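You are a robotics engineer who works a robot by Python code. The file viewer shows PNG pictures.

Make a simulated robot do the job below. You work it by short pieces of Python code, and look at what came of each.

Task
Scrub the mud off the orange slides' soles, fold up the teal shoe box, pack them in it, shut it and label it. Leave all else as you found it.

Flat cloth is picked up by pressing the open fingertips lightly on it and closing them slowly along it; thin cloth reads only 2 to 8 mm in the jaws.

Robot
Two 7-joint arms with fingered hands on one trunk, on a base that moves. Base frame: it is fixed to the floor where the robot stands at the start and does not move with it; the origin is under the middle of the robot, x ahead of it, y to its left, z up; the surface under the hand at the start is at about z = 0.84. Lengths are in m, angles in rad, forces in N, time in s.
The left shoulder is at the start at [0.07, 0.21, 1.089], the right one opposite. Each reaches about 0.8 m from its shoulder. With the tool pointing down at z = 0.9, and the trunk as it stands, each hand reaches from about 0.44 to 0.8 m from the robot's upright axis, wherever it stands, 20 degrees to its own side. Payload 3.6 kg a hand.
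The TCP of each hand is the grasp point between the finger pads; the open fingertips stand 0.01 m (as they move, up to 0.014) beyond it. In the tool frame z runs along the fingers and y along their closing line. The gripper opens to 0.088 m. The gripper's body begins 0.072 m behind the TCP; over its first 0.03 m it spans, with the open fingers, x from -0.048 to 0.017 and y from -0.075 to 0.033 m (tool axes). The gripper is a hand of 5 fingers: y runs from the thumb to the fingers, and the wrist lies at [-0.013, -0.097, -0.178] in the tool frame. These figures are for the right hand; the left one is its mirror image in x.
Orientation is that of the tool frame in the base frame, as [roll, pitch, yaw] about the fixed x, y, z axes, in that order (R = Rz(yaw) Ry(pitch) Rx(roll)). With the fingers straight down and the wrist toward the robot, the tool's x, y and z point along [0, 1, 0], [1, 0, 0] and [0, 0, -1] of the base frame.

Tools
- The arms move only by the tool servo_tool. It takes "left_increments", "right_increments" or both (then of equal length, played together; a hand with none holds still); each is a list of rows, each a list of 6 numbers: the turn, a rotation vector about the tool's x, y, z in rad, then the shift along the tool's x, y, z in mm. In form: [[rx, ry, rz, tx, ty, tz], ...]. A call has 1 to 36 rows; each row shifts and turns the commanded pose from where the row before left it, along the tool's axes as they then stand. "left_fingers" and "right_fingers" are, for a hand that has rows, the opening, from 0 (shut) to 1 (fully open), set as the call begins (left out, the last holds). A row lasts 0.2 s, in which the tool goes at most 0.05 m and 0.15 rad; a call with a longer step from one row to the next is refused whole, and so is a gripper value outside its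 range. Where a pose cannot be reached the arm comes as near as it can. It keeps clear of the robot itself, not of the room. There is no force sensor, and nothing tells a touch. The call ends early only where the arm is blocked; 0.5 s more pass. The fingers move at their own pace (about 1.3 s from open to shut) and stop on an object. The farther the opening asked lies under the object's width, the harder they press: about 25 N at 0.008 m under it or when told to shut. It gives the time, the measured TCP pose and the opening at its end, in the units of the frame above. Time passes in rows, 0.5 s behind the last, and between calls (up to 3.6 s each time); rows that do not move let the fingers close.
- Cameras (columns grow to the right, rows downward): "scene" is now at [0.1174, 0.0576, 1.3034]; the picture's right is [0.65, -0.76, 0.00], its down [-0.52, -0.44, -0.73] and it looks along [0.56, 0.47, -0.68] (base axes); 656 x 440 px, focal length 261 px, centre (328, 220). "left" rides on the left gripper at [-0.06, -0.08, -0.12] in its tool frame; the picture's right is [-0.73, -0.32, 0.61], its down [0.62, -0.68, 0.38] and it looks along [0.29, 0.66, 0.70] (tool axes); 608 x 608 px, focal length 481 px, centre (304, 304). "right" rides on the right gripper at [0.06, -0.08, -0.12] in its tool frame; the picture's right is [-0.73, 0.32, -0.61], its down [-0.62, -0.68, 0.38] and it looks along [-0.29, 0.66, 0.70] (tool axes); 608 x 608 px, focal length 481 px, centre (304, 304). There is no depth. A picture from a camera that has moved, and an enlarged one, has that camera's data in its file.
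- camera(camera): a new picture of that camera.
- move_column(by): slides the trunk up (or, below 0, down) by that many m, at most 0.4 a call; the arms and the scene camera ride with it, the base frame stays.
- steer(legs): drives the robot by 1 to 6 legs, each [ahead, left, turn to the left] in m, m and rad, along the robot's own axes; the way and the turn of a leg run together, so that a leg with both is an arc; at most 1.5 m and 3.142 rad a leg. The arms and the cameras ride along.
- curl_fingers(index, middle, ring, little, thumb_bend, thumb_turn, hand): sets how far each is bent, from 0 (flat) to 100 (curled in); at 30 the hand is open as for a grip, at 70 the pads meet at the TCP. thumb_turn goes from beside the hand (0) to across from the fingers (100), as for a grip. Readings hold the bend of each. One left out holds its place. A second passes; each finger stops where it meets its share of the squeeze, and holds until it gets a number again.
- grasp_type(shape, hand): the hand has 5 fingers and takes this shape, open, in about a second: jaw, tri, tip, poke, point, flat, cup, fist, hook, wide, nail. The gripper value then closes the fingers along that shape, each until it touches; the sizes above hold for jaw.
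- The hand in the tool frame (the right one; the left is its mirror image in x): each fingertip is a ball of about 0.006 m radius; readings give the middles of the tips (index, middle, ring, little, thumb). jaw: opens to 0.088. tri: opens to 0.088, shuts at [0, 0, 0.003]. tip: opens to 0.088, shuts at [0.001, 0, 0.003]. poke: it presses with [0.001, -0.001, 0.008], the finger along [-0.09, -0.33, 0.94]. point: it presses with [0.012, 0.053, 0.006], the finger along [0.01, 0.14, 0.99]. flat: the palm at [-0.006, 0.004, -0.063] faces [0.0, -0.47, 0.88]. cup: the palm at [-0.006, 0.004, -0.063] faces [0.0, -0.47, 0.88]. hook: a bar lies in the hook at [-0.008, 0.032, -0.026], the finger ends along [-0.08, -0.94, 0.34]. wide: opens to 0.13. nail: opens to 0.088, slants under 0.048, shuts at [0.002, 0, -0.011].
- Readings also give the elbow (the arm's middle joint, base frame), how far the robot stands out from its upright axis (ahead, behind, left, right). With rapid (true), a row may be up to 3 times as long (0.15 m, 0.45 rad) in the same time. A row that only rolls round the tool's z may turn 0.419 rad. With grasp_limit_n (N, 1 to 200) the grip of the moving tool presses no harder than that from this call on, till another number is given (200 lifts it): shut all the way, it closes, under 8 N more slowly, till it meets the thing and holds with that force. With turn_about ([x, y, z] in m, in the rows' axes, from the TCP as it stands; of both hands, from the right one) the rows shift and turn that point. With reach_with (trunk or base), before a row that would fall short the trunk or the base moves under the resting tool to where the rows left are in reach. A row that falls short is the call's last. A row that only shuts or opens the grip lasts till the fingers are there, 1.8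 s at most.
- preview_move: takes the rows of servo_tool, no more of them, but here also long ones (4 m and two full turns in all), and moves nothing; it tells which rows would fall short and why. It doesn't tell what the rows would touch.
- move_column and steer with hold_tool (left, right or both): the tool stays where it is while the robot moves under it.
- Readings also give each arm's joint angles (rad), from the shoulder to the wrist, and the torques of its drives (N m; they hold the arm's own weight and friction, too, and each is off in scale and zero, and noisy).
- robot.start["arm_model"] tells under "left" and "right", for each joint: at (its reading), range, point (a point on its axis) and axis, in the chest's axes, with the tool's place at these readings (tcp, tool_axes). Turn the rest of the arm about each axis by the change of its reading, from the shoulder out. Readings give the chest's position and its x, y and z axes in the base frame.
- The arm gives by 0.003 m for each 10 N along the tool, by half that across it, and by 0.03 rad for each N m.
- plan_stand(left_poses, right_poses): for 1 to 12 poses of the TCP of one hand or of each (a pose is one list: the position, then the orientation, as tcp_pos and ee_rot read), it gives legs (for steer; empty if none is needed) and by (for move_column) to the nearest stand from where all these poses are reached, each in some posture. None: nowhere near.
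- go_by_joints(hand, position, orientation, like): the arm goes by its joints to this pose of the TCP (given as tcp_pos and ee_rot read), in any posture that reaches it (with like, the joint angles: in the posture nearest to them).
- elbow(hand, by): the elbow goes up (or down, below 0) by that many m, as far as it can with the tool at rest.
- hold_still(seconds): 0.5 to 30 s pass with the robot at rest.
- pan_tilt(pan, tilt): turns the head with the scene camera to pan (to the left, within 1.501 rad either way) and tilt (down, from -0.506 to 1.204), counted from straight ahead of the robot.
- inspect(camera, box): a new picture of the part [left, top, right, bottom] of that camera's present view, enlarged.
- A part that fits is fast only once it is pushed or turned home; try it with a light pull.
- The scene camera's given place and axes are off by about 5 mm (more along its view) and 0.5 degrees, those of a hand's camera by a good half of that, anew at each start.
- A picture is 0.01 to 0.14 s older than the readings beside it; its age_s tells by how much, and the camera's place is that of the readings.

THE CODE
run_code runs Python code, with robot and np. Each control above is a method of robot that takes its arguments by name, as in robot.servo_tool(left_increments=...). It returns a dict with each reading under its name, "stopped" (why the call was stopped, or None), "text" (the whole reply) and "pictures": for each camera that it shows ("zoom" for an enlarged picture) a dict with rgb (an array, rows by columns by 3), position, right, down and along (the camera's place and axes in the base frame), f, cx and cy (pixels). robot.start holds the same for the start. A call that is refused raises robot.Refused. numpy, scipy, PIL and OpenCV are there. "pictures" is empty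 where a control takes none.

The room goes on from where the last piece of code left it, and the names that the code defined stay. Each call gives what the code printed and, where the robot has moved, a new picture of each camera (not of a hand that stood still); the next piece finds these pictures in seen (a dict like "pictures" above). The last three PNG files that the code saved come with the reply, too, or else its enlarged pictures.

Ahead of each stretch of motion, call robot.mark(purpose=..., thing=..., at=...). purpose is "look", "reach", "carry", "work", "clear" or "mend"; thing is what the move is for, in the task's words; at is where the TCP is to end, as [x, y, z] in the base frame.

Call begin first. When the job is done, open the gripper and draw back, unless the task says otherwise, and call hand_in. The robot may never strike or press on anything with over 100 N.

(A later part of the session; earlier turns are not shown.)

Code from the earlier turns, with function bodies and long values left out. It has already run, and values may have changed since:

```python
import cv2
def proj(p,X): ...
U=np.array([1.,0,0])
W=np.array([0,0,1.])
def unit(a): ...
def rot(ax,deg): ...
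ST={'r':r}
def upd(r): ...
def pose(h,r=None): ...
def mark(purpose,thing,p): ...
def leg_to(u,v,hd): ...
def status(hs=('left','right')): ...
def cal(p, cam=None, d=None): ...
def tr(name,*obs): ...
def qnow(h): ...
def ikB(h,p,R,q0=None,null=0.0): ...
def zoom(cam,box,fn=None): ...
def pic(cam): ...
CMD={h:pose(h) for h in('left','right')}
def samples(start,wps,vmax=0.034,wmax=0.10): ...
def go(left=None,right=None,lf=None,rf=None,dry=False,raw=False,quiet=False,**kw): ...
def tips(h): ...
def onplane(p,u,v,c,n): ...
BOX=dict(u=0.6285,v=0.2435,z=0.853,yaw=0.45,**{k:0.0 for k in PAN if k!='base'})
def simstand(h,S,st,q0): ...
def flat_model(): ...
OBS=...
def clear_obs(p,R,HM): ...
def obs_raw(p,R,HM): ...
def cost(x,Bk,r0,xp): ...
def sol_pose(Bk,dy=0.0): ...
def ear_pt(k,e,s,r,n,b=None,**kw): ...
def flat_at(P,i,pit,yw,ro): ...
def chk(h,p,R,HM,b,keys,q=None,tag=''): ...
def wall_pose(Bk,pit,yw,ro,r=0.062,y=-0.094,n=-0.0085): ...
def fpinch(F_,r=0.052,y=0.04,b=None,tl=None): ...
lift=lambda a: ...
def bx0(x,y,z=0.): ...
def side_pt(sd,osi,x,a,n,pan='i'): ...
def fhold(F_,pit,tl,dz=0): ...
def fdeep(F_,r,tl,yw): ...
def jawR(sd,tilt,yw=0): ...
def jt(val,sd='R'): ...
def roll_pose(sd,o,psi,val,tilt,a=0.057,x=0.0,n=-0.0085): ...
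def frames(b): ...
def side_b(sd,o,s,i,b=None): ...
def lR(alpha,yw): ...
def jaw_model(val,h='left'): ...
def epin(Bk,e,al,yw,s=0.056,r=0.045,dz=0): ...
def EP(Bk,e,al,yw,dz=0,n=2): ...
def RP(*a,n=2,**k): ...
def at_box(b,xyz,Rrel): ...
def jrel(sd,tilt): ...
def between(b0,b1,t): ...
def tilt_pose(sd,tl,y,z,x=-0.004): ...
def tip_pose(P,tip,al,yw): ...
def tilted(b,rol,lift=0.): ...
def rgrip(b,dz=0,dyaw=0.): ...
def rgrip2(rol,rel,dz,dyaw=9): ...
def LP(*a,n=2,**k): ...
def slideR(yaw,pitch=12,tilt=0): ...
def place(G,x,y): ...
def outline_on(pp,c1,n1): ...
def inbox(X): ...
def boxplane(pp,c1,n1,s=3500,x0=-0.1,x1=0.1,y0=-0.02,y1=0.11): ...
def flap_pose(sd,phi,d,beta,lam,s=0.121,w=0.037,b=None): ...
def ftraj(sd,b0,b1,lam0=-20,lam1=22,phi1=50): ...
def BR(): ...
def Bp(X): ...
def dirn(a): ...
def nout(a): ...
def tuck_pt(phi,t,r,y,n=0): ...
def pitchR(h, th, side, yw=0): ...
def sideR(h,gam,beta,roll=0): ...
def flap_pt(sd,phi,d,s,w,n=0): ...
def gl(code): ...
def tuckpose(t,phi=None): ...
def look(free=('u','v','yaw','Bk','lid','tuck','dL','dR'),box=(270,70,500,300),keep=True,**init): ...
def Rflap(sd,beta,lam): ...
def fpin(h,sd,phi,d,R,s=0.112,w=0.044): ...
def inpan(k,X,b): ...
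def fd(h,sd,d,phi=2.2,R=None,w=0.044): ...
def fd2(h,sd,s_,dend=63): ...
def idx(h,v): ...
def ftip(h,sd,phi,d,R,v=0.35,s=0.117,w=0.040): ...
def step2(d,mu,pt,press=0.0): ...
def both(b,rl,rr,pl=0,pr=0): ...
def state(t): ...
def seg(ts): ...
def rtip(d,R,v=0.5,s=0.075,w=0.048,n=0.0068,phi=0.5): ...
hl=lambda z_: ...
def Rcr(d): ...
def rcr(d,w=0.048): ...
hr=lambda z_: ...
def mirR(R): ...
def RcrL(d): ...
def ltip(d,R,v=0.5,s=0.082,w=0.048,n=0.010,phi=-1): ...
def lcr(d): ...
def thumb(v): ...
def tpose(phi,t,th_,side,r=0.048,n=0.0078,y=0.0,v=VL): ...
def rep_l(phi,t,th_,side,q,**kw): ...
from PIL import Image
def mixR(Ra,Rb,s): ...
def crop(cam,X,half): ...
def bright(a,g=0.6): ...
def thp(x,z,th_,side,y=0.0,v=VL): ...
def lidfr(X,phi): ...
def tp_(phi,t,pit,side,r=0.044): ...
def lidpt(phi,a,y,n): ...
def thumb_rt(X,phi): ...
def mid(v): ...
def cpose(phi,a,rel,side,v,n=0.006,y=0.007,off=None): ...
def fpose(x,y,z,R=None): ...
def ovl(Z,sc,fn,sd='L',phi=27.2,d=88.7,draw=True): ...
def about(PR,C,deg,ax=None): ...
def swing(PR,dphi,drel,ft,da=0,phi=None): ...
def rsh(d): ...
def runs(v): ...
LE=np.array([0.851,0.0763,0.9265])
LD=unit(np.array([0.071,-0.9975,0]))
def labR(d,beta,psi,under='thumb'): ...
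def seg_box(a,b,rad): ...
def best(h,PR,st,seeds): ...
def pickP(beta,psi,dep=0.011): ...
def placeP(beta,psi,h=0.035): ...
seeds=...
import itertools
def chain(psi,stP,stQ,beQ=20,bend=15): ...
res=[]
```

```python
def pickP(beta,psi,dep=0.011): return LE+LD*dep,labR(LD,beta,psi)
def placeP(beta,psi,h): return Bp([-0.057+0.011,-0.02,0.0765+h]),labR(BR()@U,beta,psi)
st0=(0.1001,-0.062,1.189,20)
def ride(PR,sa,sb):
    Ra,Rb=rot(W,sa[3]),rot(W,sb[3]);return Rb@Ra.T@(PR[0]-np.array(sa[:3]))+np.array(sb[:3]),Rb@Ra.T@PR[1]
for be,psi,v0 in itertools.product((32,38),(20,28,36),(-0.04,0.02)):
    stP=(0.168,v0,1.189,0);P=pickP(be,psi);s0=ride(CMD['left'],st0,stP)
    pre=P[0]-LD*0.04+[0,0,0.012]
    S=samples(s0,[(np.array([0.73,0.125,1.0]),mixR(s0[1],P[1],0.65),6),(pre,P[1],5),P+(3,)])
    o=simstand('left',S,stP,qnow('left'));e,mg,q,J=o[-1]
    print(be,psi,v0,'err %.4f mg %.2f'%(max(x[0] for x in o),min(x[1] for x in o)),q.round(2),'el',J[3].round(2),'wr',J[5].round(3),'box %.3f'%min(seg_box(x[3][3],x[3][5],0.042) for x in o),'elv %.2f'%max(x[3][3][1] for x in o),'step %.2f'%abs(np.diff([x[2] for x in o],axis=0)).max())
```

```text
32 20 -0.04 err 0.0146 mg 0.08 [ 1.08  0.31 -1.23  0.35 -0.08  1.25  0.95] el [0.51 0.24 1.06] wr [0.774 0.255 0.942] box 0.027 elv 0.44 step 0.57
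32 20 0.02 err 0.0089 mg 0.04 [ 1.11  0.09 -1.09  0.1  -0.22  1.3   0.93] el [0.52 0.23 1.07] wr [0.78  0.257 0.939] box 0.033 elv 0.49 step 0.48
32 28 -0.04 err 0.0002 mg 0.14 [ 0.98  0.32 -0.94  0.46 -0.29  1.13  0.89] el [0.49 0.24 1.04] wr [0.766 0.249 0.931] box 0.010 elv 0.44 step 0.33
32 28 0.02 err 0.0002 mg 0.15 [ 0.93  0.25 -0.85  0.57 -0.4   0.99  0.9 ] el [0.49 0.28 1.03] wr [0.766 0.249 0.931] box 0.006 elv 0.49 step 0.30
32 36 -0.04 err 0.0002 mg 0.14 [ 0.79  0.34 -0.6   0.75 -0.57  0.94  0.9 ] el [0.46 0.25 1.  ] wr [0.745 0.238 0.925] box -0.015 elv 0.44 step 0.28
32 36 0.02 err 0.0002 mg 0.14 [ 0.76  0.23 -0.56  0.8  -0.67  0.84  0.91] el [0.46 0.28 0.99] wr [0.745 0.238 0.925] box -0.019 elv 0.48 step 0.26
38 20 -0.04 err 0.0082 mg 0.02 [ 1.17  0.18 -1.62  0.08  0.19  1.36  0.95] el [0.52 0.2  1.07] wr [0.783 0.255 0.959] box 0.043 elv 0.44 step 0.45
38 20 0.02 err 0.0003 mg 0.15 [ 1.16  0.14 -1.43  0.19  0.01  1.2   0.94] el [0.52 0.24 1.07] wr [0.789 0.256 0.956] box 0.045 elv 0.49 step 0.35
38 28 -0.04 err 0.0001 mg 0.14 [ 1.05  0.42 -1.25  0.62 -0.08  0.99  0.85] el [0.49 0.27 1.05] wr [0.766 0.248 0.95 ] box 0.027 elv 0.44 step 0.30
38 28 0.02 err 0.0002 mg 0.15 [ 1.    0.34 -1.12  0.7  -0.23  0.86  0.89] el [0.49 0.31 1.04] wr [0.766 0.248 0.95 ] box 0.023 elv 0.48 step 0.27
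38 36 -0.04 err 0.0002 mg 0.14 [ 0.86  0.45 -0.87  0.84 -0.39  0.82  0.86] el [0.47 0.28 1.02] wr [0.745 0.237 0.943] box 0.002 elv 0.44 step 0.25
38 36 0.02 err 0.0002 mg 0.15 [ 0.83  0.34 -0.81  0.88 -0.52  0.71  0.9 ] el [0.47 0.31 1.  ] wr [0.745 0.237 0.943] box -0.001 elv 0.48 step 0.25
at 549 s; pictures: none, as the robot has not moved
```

```python
BE,PSI=38,28
stP=(0.168,-0.02,1.189,0);P=pickP(BE,PSI,0.0145);s0=ride(CMD['left'],st0,stP)
S=samples(s0,[(np.array([0.73,0.125,1.0]),mixR(s0[1],P[1],0.65),6),(P[0]-LD*0.04+[0,0,0.012],P[1],5),P+(3,),(P[0]+LD*0.02+[0,0,0.10],P[1],4)])
o=simstand('left',S,stP,qnow('left'));qU=o[-1][2];up=S[-1];print(qU.round(2))
for stQ in[stP,(0.168,-0.12,1.189,0),(0.10,-0.062,1.189,20),(0.05,-0.10,1.189,20),(0.0,-0.10,1.189,20),(0.03,-0.16,1.189,20),(0.03,-0.12,1.189,32),(-0.02,-0.12,1.189,32),(0.06,-0.12,1.189,10)]:
    s1=ride(up,stP,stQ);Q1=placeP(38,PSI,0.062);Q2=placeP(22,PSI,0.02)
    S=samples(s1,[(Q1[0]+[0,0,0.03],Q1[1],14),Q1+(2,),Q2+(4,)]);o=simstand('left',S,stQ,qU);oR=[]
    for Rr in (jawR('R',30,0),jawR('R',30,35),jawR('R',30,-25)):
        eR,mR,qR,JR=simstand('right',[(Bp([0.035,-0.02,0.085])-Rr@idx('right',0.5),Rr)],stQ,qnow('right'))[0];oR.append((round(eR,3),round(JR[3][1],2)))
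    print(stQ,s1[0].round(2),'err %.4f mg %.2f'%(max(x[0] for x in o),min(x[1] for x in o)),o[-5][2].round(2),o[-1][2].round(2),'el',o[-1][3][3].round(2),'wr',o[-1][3][5].round(2),'elv %.2f'%max(x[3][3][1] for x in o),'step %.2f'%abs(np.diff([x[2] for x in o],axis=0)).max(),np.array(oR).tolist())
```

```text
[ 1.16  0.54 -1.25  1.01 -0.16  0.69  1.07]
(0.168, -0.02, 1.189, 0) [0.85 0.04 1.03] err 0.0002 mg 0.02 [-0.25  0.07 -0.91  2.34 -1.69 -1.39  0.73] [-0.29  0.16 -0.87  2.08 -1.97 -1.39  1.23] el [0.17 0.22 0.89] wr [ 0.36 -0.    0.92] elv 0.39 step 0.27 [[0.0, -0.31], [0.0, -0.35], [0.0, -0.23]]
(0.168, -0.12, 1.189, 0) [ 0.85 -0.06  1.03] err 0.0311 mg 0.02 [-0.31  0.38 -0.69  2.49 -1.46 -1.39  0.84] [-0.37  0.46 -0.7   2.26 -1.77 -1.39  1.33] el [0.15 0.21 0.92] wr [ 0.36 -0.    0.92] elv 0.31 step 0.24 [[0.0, -0.32], [0.0, -0.35], [0.004, -0.19]]
(0.1, -0.062, 1.189, 20) [0.72 0.23 1.03] err 0.0001 mg 0.02 [ 0.18  0.06 -1.02  2.07 -1.28 -1.36  0.73] [ 0.17  0.15 -1.11  1.83 -1.61 -1.35  1.24] el [0.15 0.2  0.89] wr [ 0.36 -0.    0.92] elv 0.40 step 0.24 [[0.0, -0.32], [0.0, -0.35], [0.0, -0.23]]
(0.05, -0.1, 1.189, 20) [0.67 0.19 1.03] err 0.0001 mg 0.02 [ 0.36  0.13 -0.97  1.97 -1.09 -1.36  0.81] [ 0.32  0.19 -1.07  1.73 -1.47 -1.32  1.3 ] el [0.14 0.19 0.9 ] wr [ 0.36 -0.    0.92] elv 0.36 step 0.23 [[0.0, -0.29], [0.0, -0.35], [0.021, -0.19]]
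(0.0, -0.1, 1.189, 20) [0.62 0.19 1.03] err 0.0001 mg 0.02 [ 0.52  0.1  -1.    1.78 -1.   -1.36  0.9 ] [ 0.48  0.13 -1.12  1.54 -1.37 -1.33  1.38] el [0.13 0.18 0.92] wr [ 0.36 -0.    0.92] elv 0.35 step 0.22 [[0.0, -0.24], [0.0, -0.33], [0.057, -0.19]]
(0.03, -0.16, 1.189, 20) [0.65 0.13 1.03] err 0.0001 mg 0.06 [ 0.45  0.29 -0.93  1.96 -0.94 -1.32  0.88] [ 0.38  0.3  -1.02  1.73 -1.37 -1.26  1.38] el [0.12 0.17 0.92] wr [ 0.36 -0.    0.92] elv 0.30 step 0.21 [[0.0, -0.27], [0.0, -0.34], [0.053, -0.2]]
(0.03, -0.12, 1.189, 32) [0.58 0.3  1.03] err 0.0001 mg 0.09 [ 0.55  0.02 -1.13  1.75 -0.97 -1.29  0.91] [ 0.51  0.05 -1.24  1.51 -1.37 -1.26  1.41] el [0.12 0.17 0.93] wr [ 0.36 -0.    0.92] elv 0.35 step 0.22 [[0.0, -0.3], [0.0, -0.35], [0.01, -0.19]]
(-0.02, -0.12, 1.189, 32) [0.53 0.3  1.03] err 0.0001 mg 0.17 [ 0.63 -0.08 -1.09  1.53 -0.96 -1.21  0.97] [ 0.6  -0.07 -1.21  1.27 -1.35 -1.21  1.5 ] el [0.11 0.15 0.94] wr [ 0.36 -0.    0.92] elv 0.35 step 0.21 [[0.0, -0.26], [0.0, -0.34], [0.044, -0.18]]
(0.06, -0.12, 1.189, 10) [0.72 0.06 1.03] err 0.0002 mg 0.02 [ 0.19  0.27 -0.77  2.16 -1.12 -1.36  0.77] [ 0.13  0.33 -0.85  1.92 -1.51 -1.3   1.29] el [0.13 0.19 0.9 ] wr [ 0.36 -0.    0.92] elv 0.32 step 0.23 [[0.0, -0.27], [0.0, -0.34], [0.048, -0.19]]
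at 549 s; pictures: none, as the robot has not moved
```

```python
stP=(0.168,0.0,1.189,0)
lg=leg_to(0.168,0.0,0);print(lg)
mark('reach','label',ride(CMD['left'],st0,stP)[0])
r=upd(robot.steer(legs=[lg]));print(r['stopped'])
for h in('left','right'): CMD[h]=pose(h)
status()
ZL=crop('left',np.array([0.845,0.03,0.92]),120);ZS=crop('scene',np.array([0.845,0.0,0.91]),36);ZR=crop('right',np.array([0.845,0.03,0.92]),120)
Image.fromarray(np.hstack([ZL['rgb'],cv2.resize(ZS['rgb'],(906,608))])).save('a.png')
```

```text
[0.07796467953822823, 0.04942086265943124, -0.3490206734209356]
None
t 550.2 base [0.169  0.0048] -0.3 chest [0.1727 0.0002 1.1894] out [0.499, 0.267, 0.489, 0.57]
left p [0.6014 0.0342 0.9745] z [ 0.155 -0.41  -0.899] y [ 0.956 -0.168  0.242] open 0.0439 q [1.22, 0.878, -1.548, 2.421, 0.36, -1.112, 1.676] el [0.447 0.427 1.115] tq [6.87, 1.33, 4.91, 2.02, -0.34, 0.4, -0.05] bend [50.0, 50.0, 50.0, 50.0, 51.0, 100.0]
right p [ 0.616  -0.1713  0.9736] z [ 0.172  0.425 -0.889] y [0.333 0.824 0.459] open 0.0693 q [0.953, 1.312, -1.213, 2.049, 2.238, -0.536, -1.056] el [ 0.331 -0.499  1.136] tq [8.47, 3.86, 4.81, 1.24, 0.33, 0.33, 0.05] bend [38.0, 38.0, 38.0, 38.0, 40.0, 99.0]
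at 550 s; pictures: scene, right, left, a.png
```

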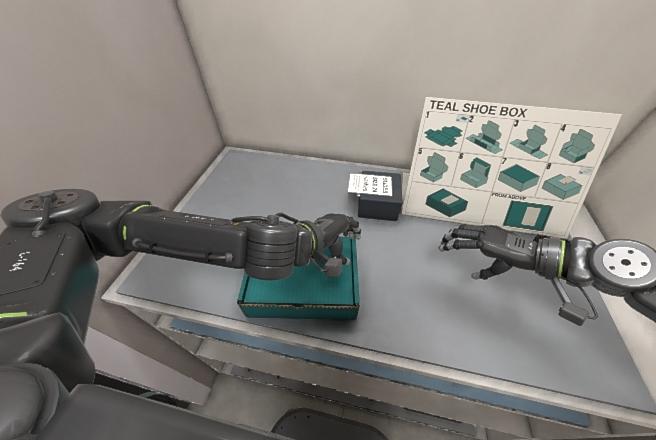

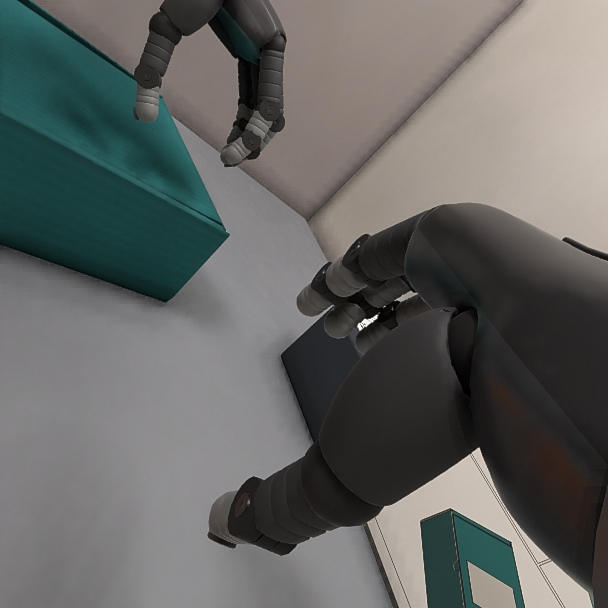

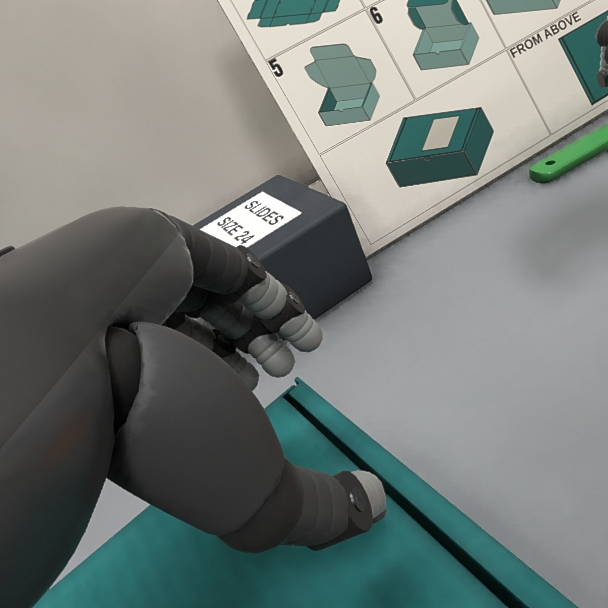

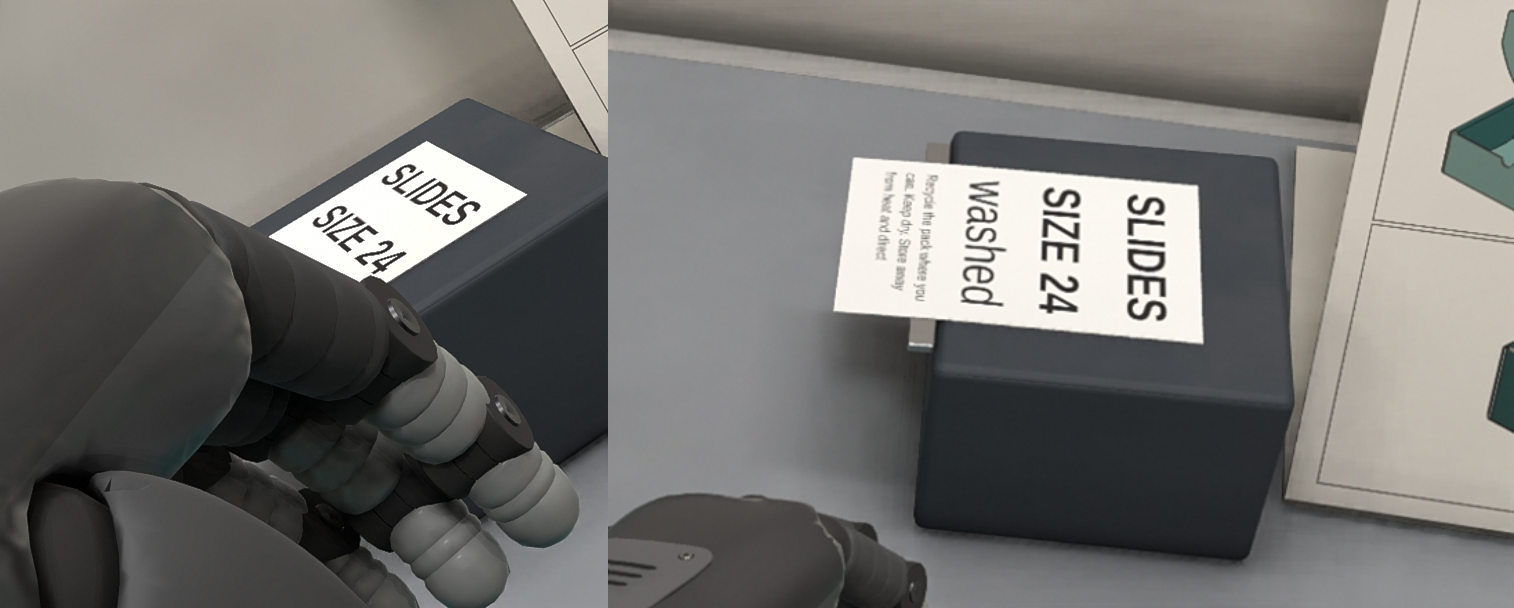

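```python
k2=656/906
A=tr('near-right',(ZL,527,195),(ZS,(1203-608)*k2,344*k2));Bq=tr('far-right',(ZL,426,141),(ZS,(1197-608)*k2,185*k2))
zz=0.9275
cs=[onplane(ZS,(a-608)*k2,b*k2,np.array([0,0,zz]),W) for a,b in[(834,311),(853,157),(1203,344),(1197,185)]];print(np.round(cs,4))
print('bar',[onplane(ZS,(a-608)*k2,b*k2,np.array([0,0,zz]),W).round(4) for a,b in[(908,344),(927,142),(933,346)]])
LE=(cs[0]+cs[1])/2;LD=unit((cs[2]+cs[3])/2-LE);print(LE,LD)
OBS['disp']=([0.795,-0.065,0.85],[0.915,0.045,0.927]);OBS['box']=([0.47,0.0,0.85],[0.668,0.26,0.93])
V1,b_=look(free=('u','v','yaw','F'),box=(220,200,400,330),keep=False)
```

```text
near-right [ 0.8204 -0.0417  0.9265] [0.0005 0.0005]
far-right [ 0.8966 -0.0356  0.9267] [0.0006 0.0006]
[[ 0.8103  0.0721  0.9275]
 [ 0.8864  0.0783  0.9275]
 [ 0.8197 -0.0411  0.9275]
 [ 0.896  -0.035   0.9275]]
bar [array([0.8004, 0.0475, 0.9275]), array([0.8995, 0.0552, 0.9275]), array([0.8012, 0.0399, 0.9275])]
[0.8483 0.0752 0.9275] [ 0.0837 -0.9965  0.    ]
Traceback (most recent call last):
  File "code62", line 19, in fit
    X,D=eworld(mk(x));M=[]
        ~~~~~~^^^^^^^
  File "code61", line 50, in eworld
    Fm=frames(b);Rs=np.array([Fm[k][0] for k in PAN])[EK];ts=np.array([Fm[k][1] for k in PAN])[EK]
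  File "code134", line 5, in frames
    return _frames0(b)
  File "code88", line 4, in frames
    Ry=rot(W,b['yaw']);Rp=rodr(V,np.radians(b.get('pit',0)))@rodr(U,np.radians(b.get('rol',0)));h=np.array([BX,0,0])
                                                                                                  ~~~~~~~~^^^^^^^^^^
ValueError: setting an array element with a sequence. The requested array has an inhomogeneous shape after 1 dimensions. The detected shape was (3,) + inhomogeneous part.
at 550 s; pictures: 926_zoom.png
```

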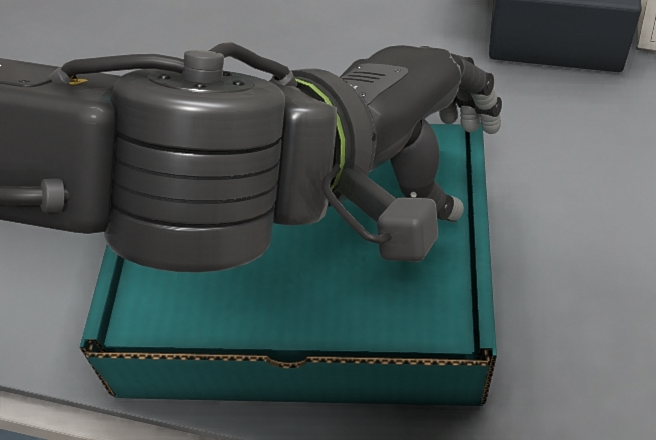

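```python
BX=0.0793
V1,b_=look(free=('u','v','yaw','F'),box=(220,200,400,330),keep=False)
```

```text
fit {'u': (np.float64(0.5664), 0.1), 'v': (np.float64(0.1295), 0.1), 'yaw': (np.float64(11.1), 0.0), 'F': (np.float64(88.6), 0.1)}
at 550 s; pictures: a.png, b.png
```

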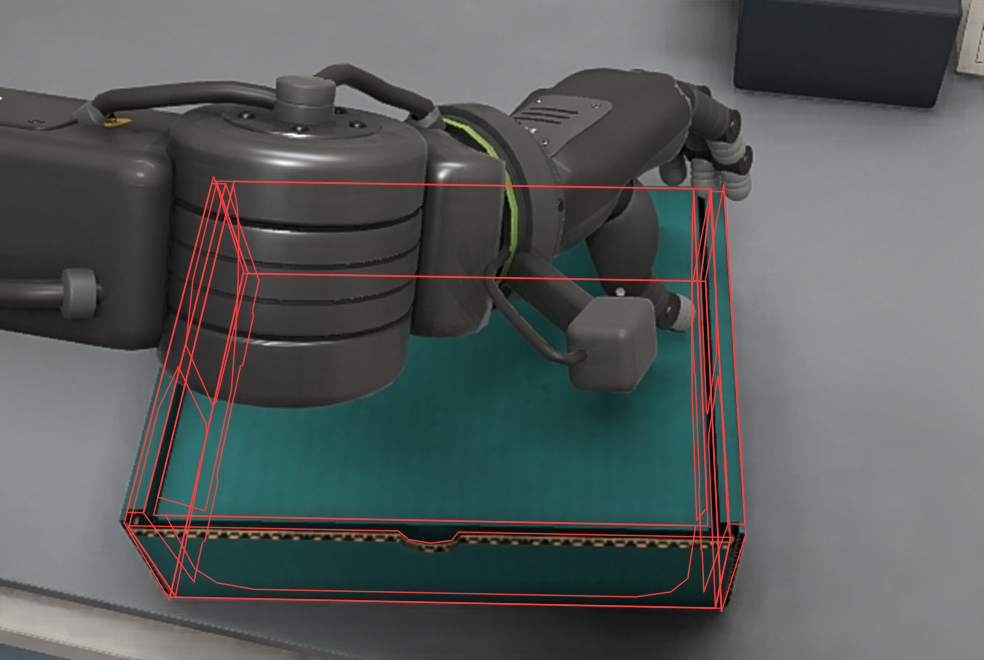

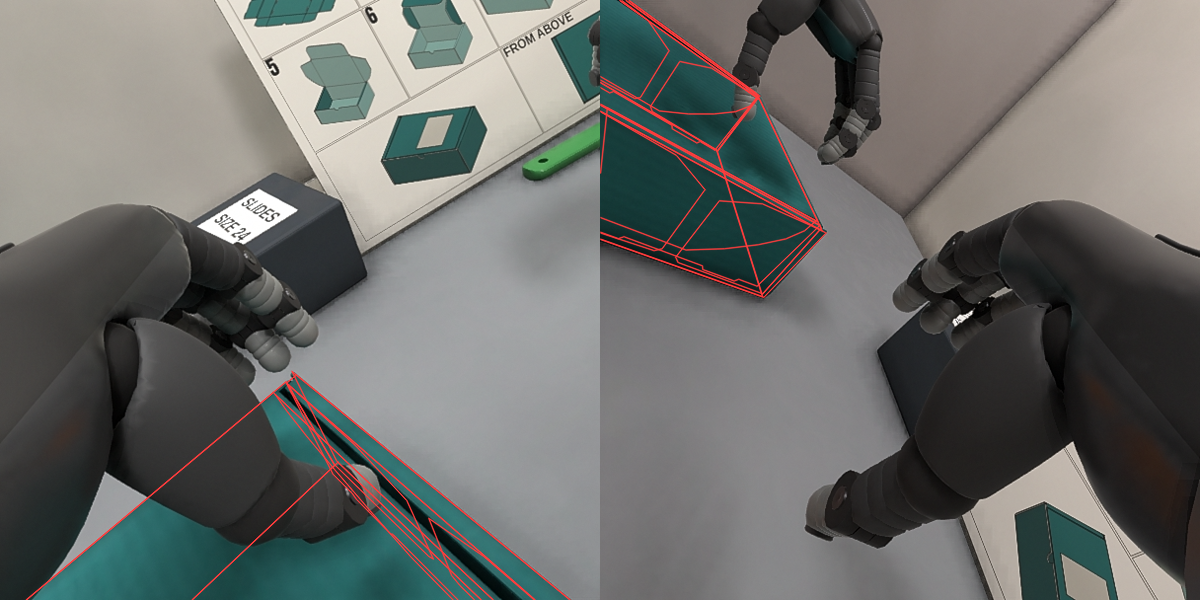

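```python
BOX.update(u=0.5666,v=0.130,yaw=11.1)
LE=np.array([0.8490,0.0752,0.9268]);LD=unit(np.array([0.080,-0.9968,0]));LX=np.cross(W,LD)
OBS.pop('box');OBS['label']=([0.81,-0.04,0.926],[0.888,0.076,0.928])
oL6=np.array([0.002,-0.001,0.0])
Rp_=labR(LD,BE,PSI)
def pinchP(dep,dz=0.001,R=None,lat=-0.003):
    R=Rp_ if R is None else R;return LE+LD*dep+LX*lat+W*dz-R@np.array([0,0,0.003])+oL6,R
def box_clear(p,R,M):
    X=inbox(p+M[:,:3]@R.T);d=np.linalg.norm(X-np.clip(X,[-0.084,-0.116,0],[0.082,0.116,0.077]),axis=1)-M[:,3];return round(float(d.min()),3),int(d.argmin())
M3=jaw_model(0.3,'left')
Lw=[(np.array([0.70,0.085,0.995]),mixR(CMD['left'][1],Rp_,0.42),4),(np.array([0.805,0.112,0.975]),mixR(CMD['left'][1],Rp_,0.86),4),pinchP(-0.02,0.003)+(4,)]
S=go(left=Lw+[pinchP(0.0145)+(3,)],dry=True);q=qnow('left')
for p,R in S['left']:
    q,e,J=ikB('left',p,R,q);O=clear_obs(p,R,M3)
    print(round(e,4),q.round(2),'el',J[3].round(2),'fore %.3f'%seg_box(J[3],J[5],0.042),box_clear(p,R,M3),{k:v for k,v in O.items() if v<0.04})
```

```text
left 15 rows, max 34.1 0.157
 sim left err 0.0002 margin 0.13 q [ 0.97  0.43 -1.12  0.83 -0.22  0.81  0.9 ] elbow v 0.31..0.46 zmin 1.04
every row is in reach
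0.0 [ 1.23  0.93 -1.55  2.38  0.33 -0.99  1.61] el [0.44 0.44 1.12] fore 0.132 (0.034, 29) {}
0.0 [ 1.24  0.99 -1.56  2.32  0.28 -0.8   1.52] el [0.43 0.45 1.13] fore 0.126 (0.04, 29) {}
0.0 [ 1.24  1.04 -1.56  2.21  0.22 -0.57  1.44] el [0.41 0.46 1.13] fore 0.118 (0.044, 29) {}
0.0 [ 1.22  1.05 -1.55  2.09  0.14 -0.35  1.39] el [0.41 0.46 1.13] fore 0.106 (0.053, 29) {}
0.0001 [ 1.16  1.02 -1.48  1.94  0.02 -0.14  1.37] el [0.41 0.45 1.12] fore 0.091 (0.069, 30) {}
0.0001 [ 1.04  0.96 -1.34  1.74 -0.1   0.1   1.32] el [0.42 0.44 1.1 ] fore 0.073 (0.067, 37) {}
0.0001 [ 0.97  0.87 -1.22  1.54 -0.16  0.32  1.22] el [0.43 0.42 1.08] fore 0.067 (0.044, 37) {}
0.0 [ 0.95  0.78 -1.17  1.36 -0.18  0.49  1.14] el [0.44 0.4  1.06] fore 0.065 (0.037, 37) {}
0.0 [ 0.95  0.71 -1.14  1.21 -0.19  0.61  1.07] el [0.45 0.39 1.05] fore 0.059 (0.039, 37) {}
0.0 [ 0.95  0.62 -1.12  1.05 -0.2   0.73  1.  ] el [0.47 0.36 1.05] fore 0.050 (0.049, 37) {'label': 0.031}
0.0 [ 0.96  0.54 -1.11  0.9  -0.21  0.83  0.94] el [0.48 0.34 1.04] fore 0.040 (0.06, 37) {'label': 0.017}
0.0 [ 0.97  0.49 -1.11  0.83 -0.21  0.87  0.91] el [0.48 0.33 1.04] fore 0.034 (0.064, 37) {'disp': 0.032, 'label': 0.009}
0.0001 [ 0.97  0.47 -1.11  0.82 -0.21  0.85  0.91] el [0.48 0.32 1.04] fore 0.029 (0.063, 37) {'disp': 0.022, 'label': 0.008}
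0.0002 [ 0.97  0.45 -1.11  0.83 -0.22  0.83  0.9 ] el [0.49 0.32 1.04] fore 0.024 (0.062, 37) {'disp': 0.011, 'label': 0.007}
0.0001 [ 0.97  0.43 -1.12  0.83 -0.22  0.81  0.9 ] el [0.49 0.31 1.04] fore 0.022 (0.06, 37) {'disp': 0.008, 'label': 0.006}
at 550 s; pictures: scene
```

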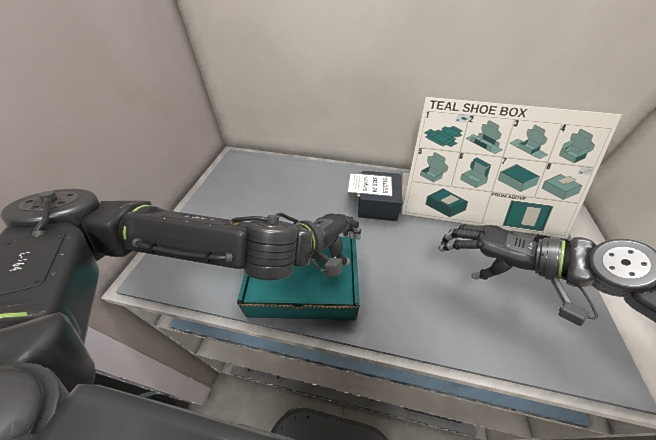

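```python
Lw=[(np.array([0.70,0.085,0.995]),mixR(CMD['left'][1],Rp_,0.42),5),(np.array([0.805,0.112,0.975]),mixR(CMD['left'][1],Rp_,0.86),5),pinchP(-0.02,0.003)+(4,)]
mark('reach','label',Lw[-1][0])
r=go(left=Lw,lf=0.3)
Tp=tips('left');print(np.c_[(Tp-LE)@LD,(Tp-LE)@LX,Tp[:,2]-LE[2]].round(4))
q,e,J=ikB('left',*pose('left'));print('fore',seg_box(J[3],J[5],0.042))
ZL=crop('left',LE,150);ZS=crop('scene',LE+[0,0.0,0],36)
Image.fromarray(np.hstack([ZL['rgb'],cv2.resize(ZS['rgb'],(906,608))])).save('a.png')
```

```text
left t 553.6 at [0.8473 0.0976 0.9296] dev mm [ 2.5  1.7 -1.8] deg [0.1 0.1 0.2] open 0.0282 q [0.981, 0.506, -1.154, 0.845, -0.164, 0.853, 0.892] el [0.48 0.33 1.04] tq [10.9, 2.03, 4.24, 3.39, 0.47, 0.37, 0.04]
[[-0.007  -0.0028  0.0156]
 [-0.0133  0.0113  0.0184]
 [-0.0187  0.02    0.0241]
 [-0.0289  0.0274  0.0356]
 [-0.0329  0.0008 -0.0141]]
fore 0.03563289750604987
at 554 s; pictures: scene, left, a.png
```

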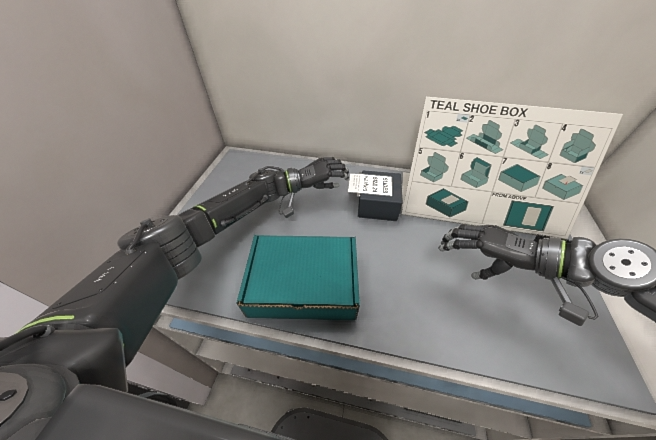

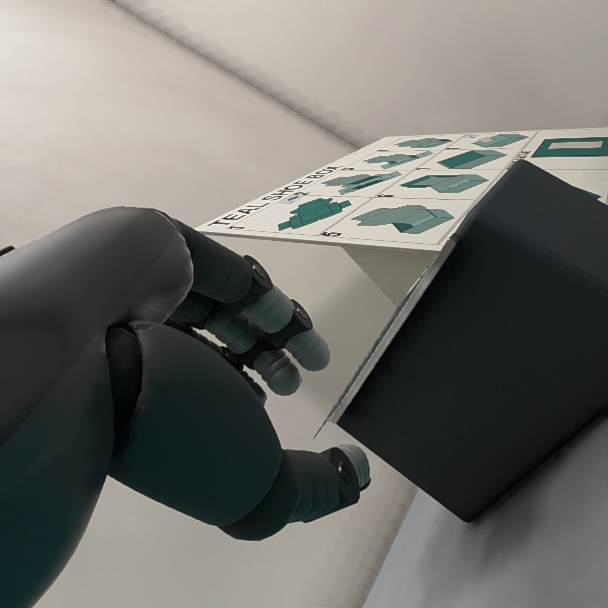

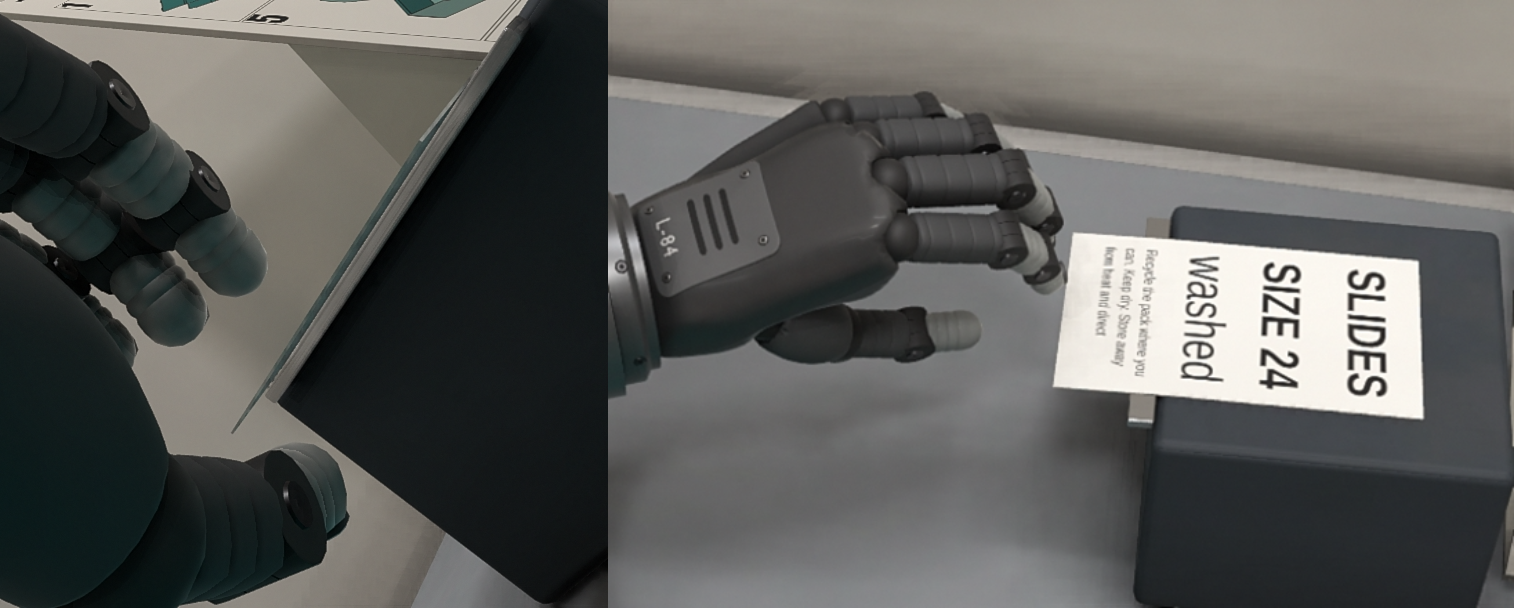

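```python
a_=tr('near-left',(ZL,421,140),(ZS,(1053-608)*k2,386*k2));b_2=tr('far-left',(ZL,232,433),(ZS,(1073-608)*k2,233*k2))
print((a_+b_2)/2-LE, cal(ZL)['position'].round(4))
print(proj(cal(ZL),Tp).round(0), proj(cal(ZS),Tp).round(0)/k2+[608,0])
```

```text
near-left [0.8108 0.0721 0.9262] [0.0009 0.0009]
far-left [0.8871 0.0778 0.9259] [0.0007 0.0007]
[-0.0001 -0.0002 -0.0007] [0.7294 0.1931 0.9165]
[[218. 260.]
 [157. 323.]
 [ 98. 351.]
 [ -1. 369.]
 [286. 487.]] [[1044.4268  273.4573]
 [1029.2348  236.1677]
 [1015.4238  204.4024]
 [ 987.8018  157.4451]
 [ 961.561   330.0823]]
at 554 s; pictures: none, as the robot has not moved
```

```python
C1=CMD['left'];tgt=C1[0]+LD*0.0345
mark('reach','label',tgt)
r=go(left=[(tgt,C1[1],3)])
Tp=tips('left');print(np.c_[(Tp-LE)@LD,(Tp-LE)@LX,Tp[:,2]-LE[2]].round(4))
dep=((Tp[0]+Tp[4])/2-LE)@LD;dz=((Tp[0]+Tp[4])/2-LE)[2];print(dep,dz)
if 0.011<dep<0.0175 and -0.002<dz<0.004:
    r=go(left=[(tgt,C1[1],1)],lf=0.0,grasp_limit_n=10)
    Tp=tips('left');print(np.c_[(Tp-LE)@LD,(Tp-LE)@LX,Tp[:,2]-LE[2]].round(4),ST['r']['left_bend'])
ZL=crop('left',LE+LD*0.02,150);ZS=crop('scene',LE+LD*0.03,36)
Image.fromarray(np.hstack([ZL['rgb'],cv2.resize(ZS['rgb'],(906,608))])).save('a.png')
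```

```text
left t 554.9 at [0.8504 0.0625 0.929 ] dev mm [ 2.8  1.  -2.4] deg [-0.   0.2 -0. ] open 0.0282 q [0.986, 0.449, -1.157, 0.852, -0.173, 0.791, 0.887] el [0.49 0.32 1.04] tq [11.16, 1.6, 4.39, 3.43, 0.38, 0.46, -0.01]
[[ 0.0282 -0.0026  0.015 ]
 [ 0.022   0.0116  0.0178]
 [ 0.0165  0.0202  0.0235]
 [ 0.0064  0.0278  0.0349]
 [ 0.0024  0.001  -0.0148]]
0.015308080823035182 0.00012515754458497508
left t 556.7 at [0.8511 0.0632 0.9306] dev mm [ 3.5  1.7 -0.8] deg [-0.3 -0.1  0.2] open 0.0021 q [0.986, 0.45, -1.155, 0.85, -0.171, 0.794, 0.887] el [0.49 0.32 1.04] tq [8.07, 0.89, 1.44, 2.79, -0.21, 0.45, 0.1]
[[ 0.02   -0.0017  0.0064]
 [ 0.0145  0.011   0.0086]
 [ 0.0035  0.021   0.0107]
 [-0.0071  0.0285  0.0214]
 [ 0.0101  0.0019 -0.0012]] [70.0, 70.0, 72.0, 72.0, 69.0, 100.0]
at 557 s; pictures: scene, left, a.png
```

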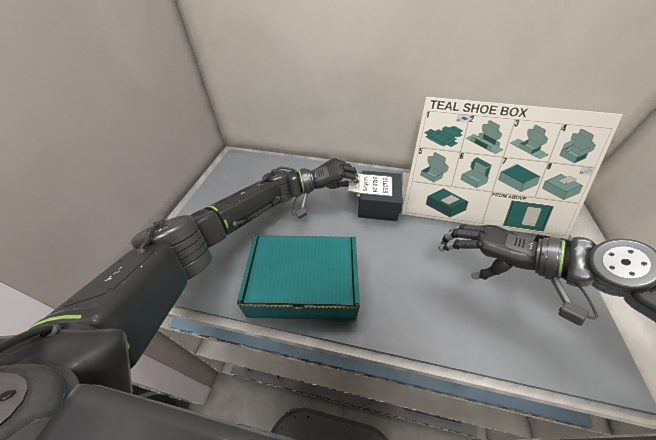

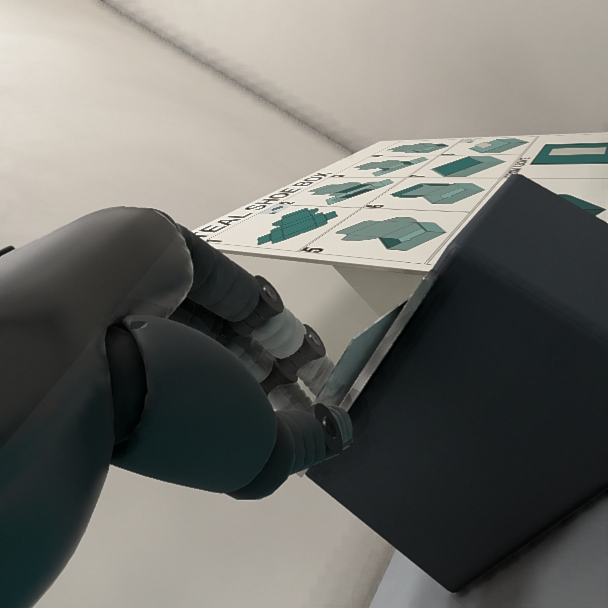

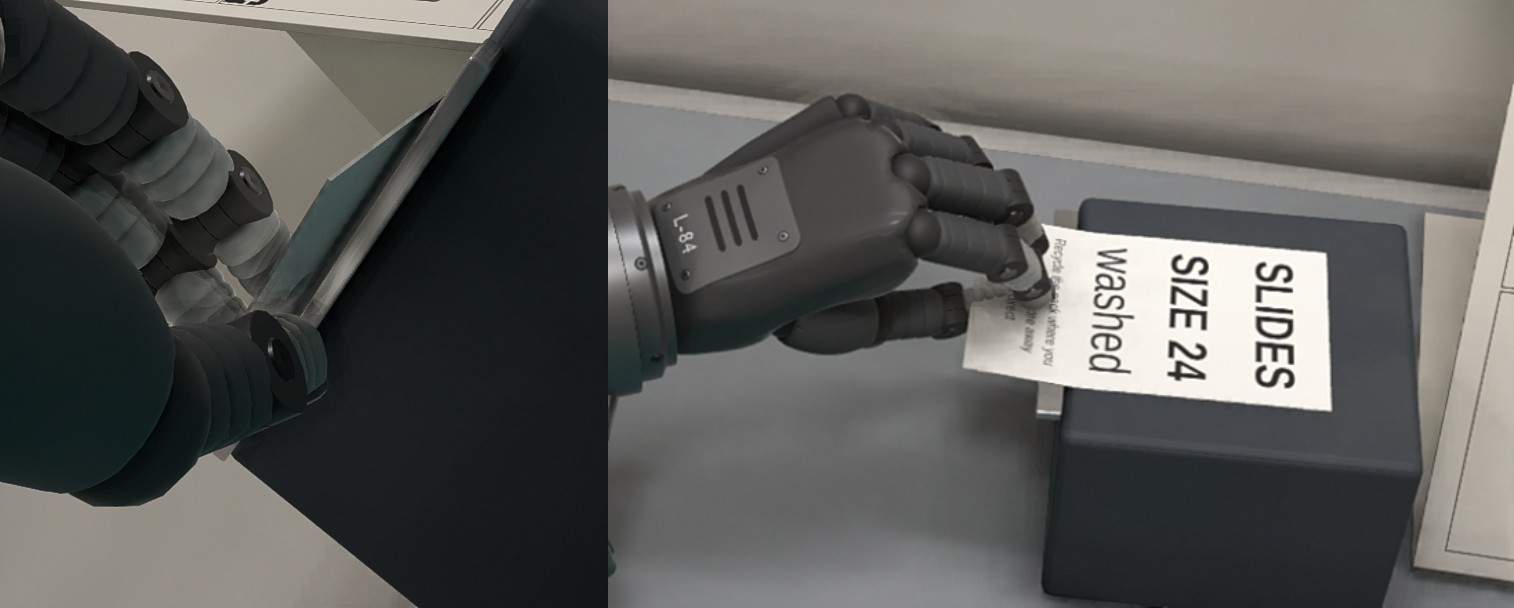

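```python
P=cal(pic('scene'));uv=proj(P,np.array([LE+LD*0.018]))[0]
Za=zoom('scene',(int(uv[0])-18,int(uv[1])-14,int(uv[0])+18,int(uv[1])+14))
Zb=crop('left',LE+LD*0.012,100);Zc_=crop('right',LE+LD*0.012,60)
Image.fromarray(cv2.resize(Za['rgb'],None,fx=1.7,fy=1.7,interpolation=cv2.INTER_CUBIC)).save('a.png')
Image.fromarray(np.hstack([bright(Zb['rgb'],0.6),Zc_['rgb']])).save('b.png')
```

```text
at 557 s; pictures: a.png, b.png
```

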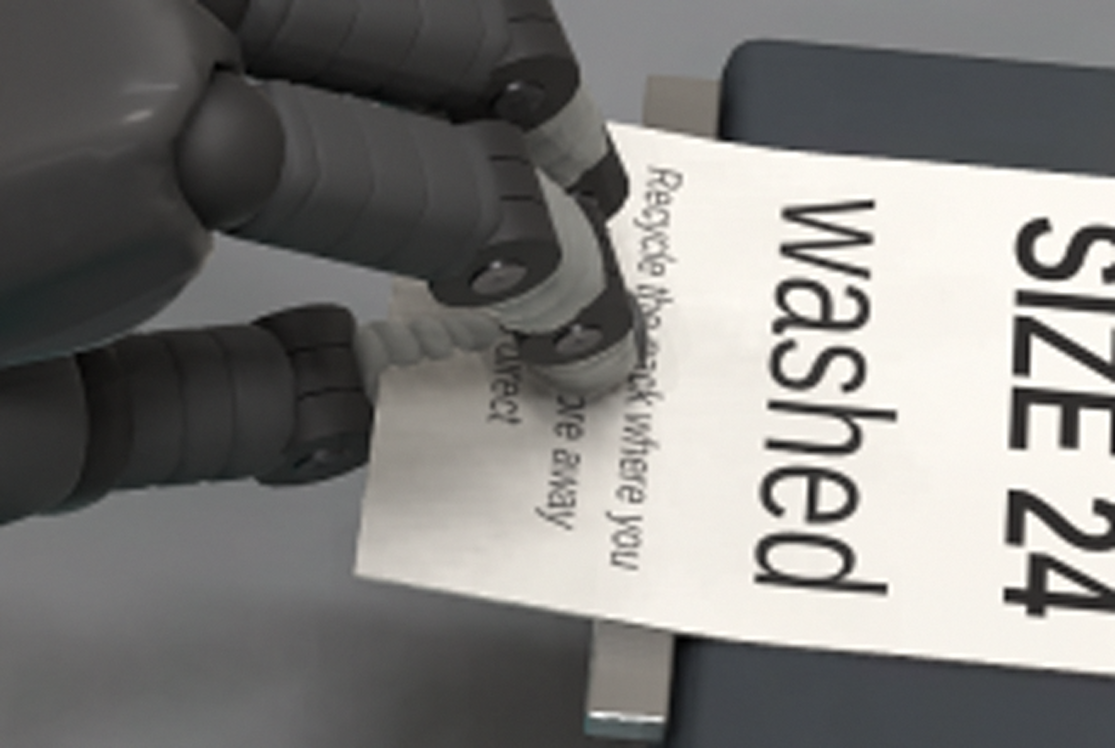

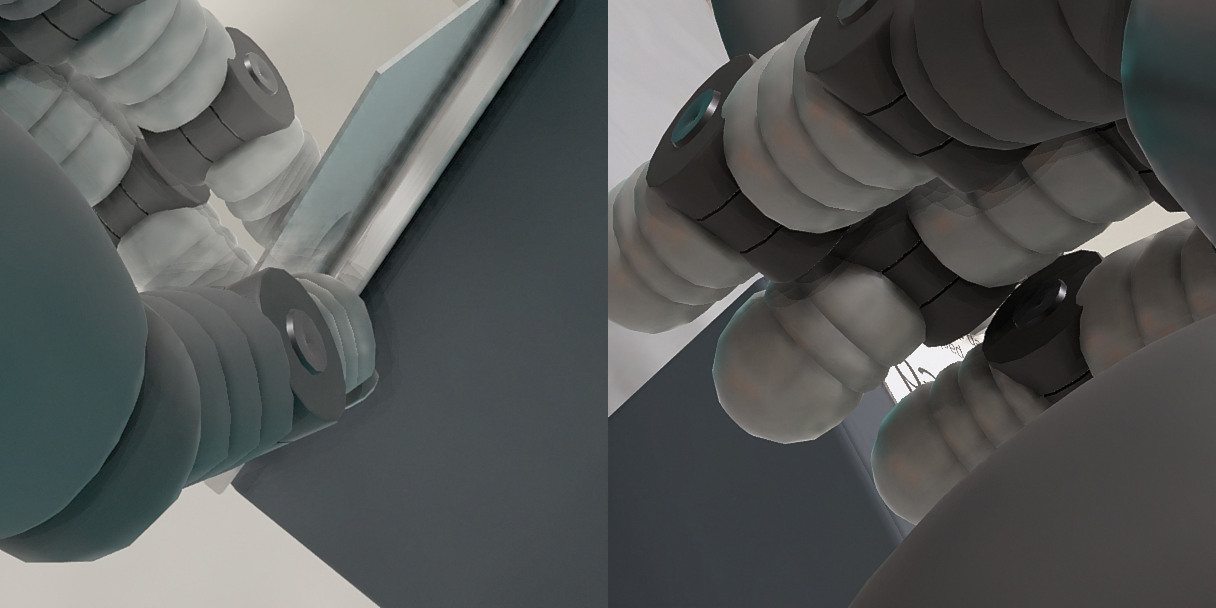

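```python
C1=CMD['left'];tgt=C1[0]+LD*0.013+W*0.028
mark('work','label',tgt)
r=go(left=[(tgt,C1[1],5)])
Tp=tips('left');print(np.c_[(Tp-LE)@LD,(Tp-LE)@LX,Tp[:,2]-LE[2]].round(4),ST['r']['left_bend'])
ZL=crop('left',LE+LD*0.03+W*0.02,150);ZS=crop('scene',LE+LD*0.04+W*0.01,36)
Image.fromarray(np.hstack([bright(ZL['rgb'],0.7),cv2.resize(ZS['rgb'],(906,608))])).save('a.png')
```

```text
left t 558.4 at [0.851 0.049 0.957] dev mm [ 2.3  0.5 -2.4] deg [0.1 0.1 0.1] open 0.0015 q [1.021, 0.478, -1.175, 0.958, -0.183, 0.705, 0.946] el [0.49 0.33 1.05] tq [10.76, 2.39, 4.72, 3.72, 0.37, 0.31, -0.01]
[[ 0.0323 -0.0028  0.0324]
 [ 0.0264  0.0098  0.0334]
 [ 0.0168  0.0191  0.0361]
 [ 0.0072  0.0273  0.0479]
 [ 0.0256  0.0008  0.0268]] [70.0, 71.0, 72.0, 72.0, 71.0, 100.0]
at 558 s; pictures: scene, left, a.png
```

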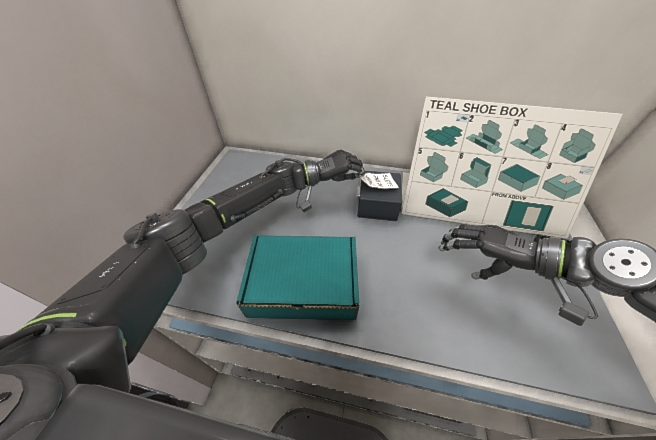

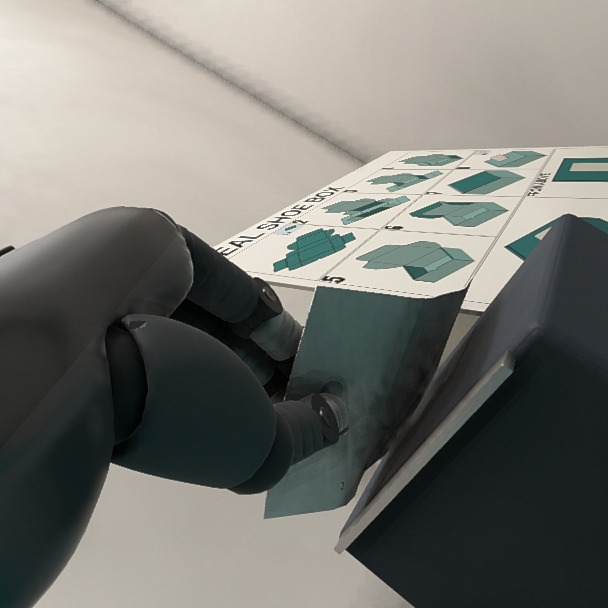

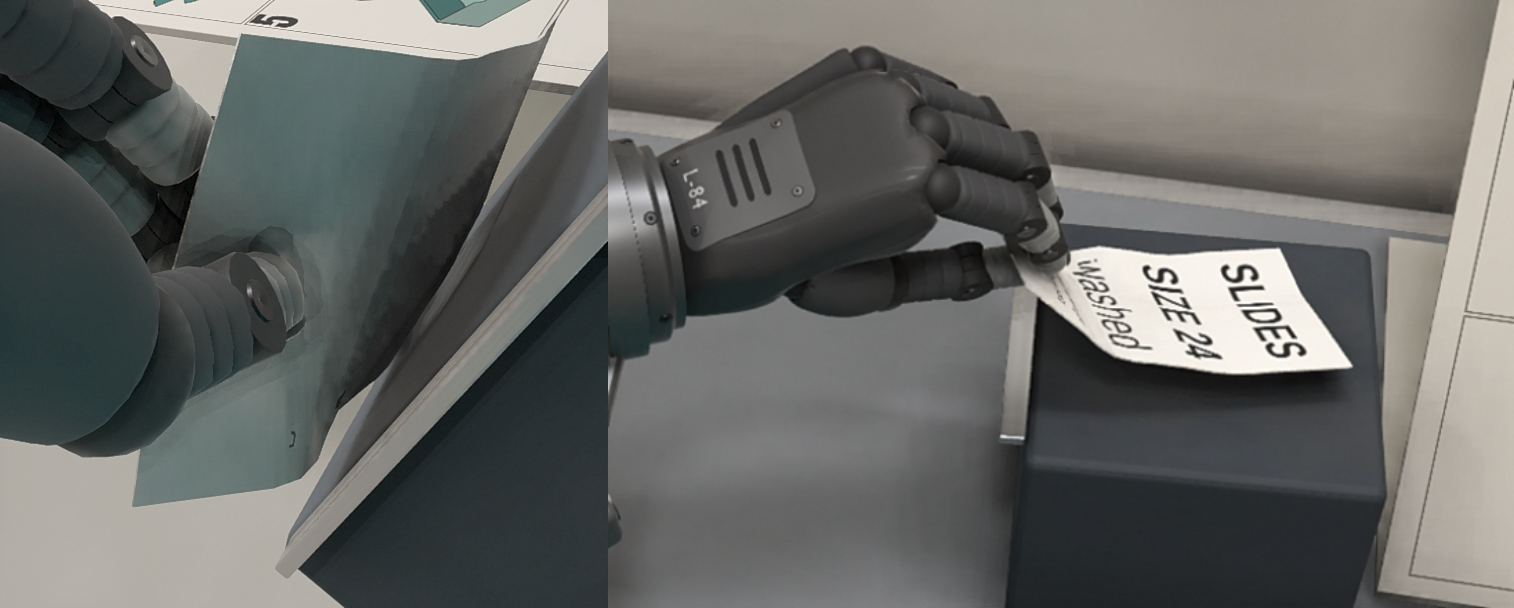

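```python
C1=CMD['left'];Lw=[(C1[0]+W*0.05+LD*0.004,C1[1],3),(C1[0]+W*0.105+np.array([-0.01,0.0,0]),C1[1],3)]
mark('carry','label',Lw[-1][0])
r=go(left=Lw)
print(ST['r']['left_fingertips'],ST['r']['left_bend'])
pL=pose('left')[0]
ZL=pic('left');ZS=crop('scene',pL+LD*0.02-W*0.03,45);ZR=crop('right',pL+LD*0.02-W*0.03,120)
Image.fromarray(np.hstack([ZR['rgb'],cv2.resize(ZS['rgb'],(906,608))])).save('a.png')
```

```text
left t 560.1 at [0.8415 0.0499 1.0641] dev mm [ 2.9  1.4 -0.3] deg [0.1 0.1 0.1] open 0.0015 q [1.203, 0.635, -1.258, 1.257, -0.209, 0.522, 1.185] el [0.49 0.37 1.1 ] tq [10.78, 1.78, 5.82, 2.8, 0.34, 0.03, 0.07]
[[-0.004, 0.0055, 0.0017], [0.009, 0.0026, 0.0041], [0.0222, -0.0011, -0.0007], [0.0364, 0.0022, -0.01], [-0.0011, -0.0045, 0.0013]] [71.0, 71.0, 72.0, 72.0, 72.0, 100.0]
at 560 s; pictures: scene, left, a.png
```

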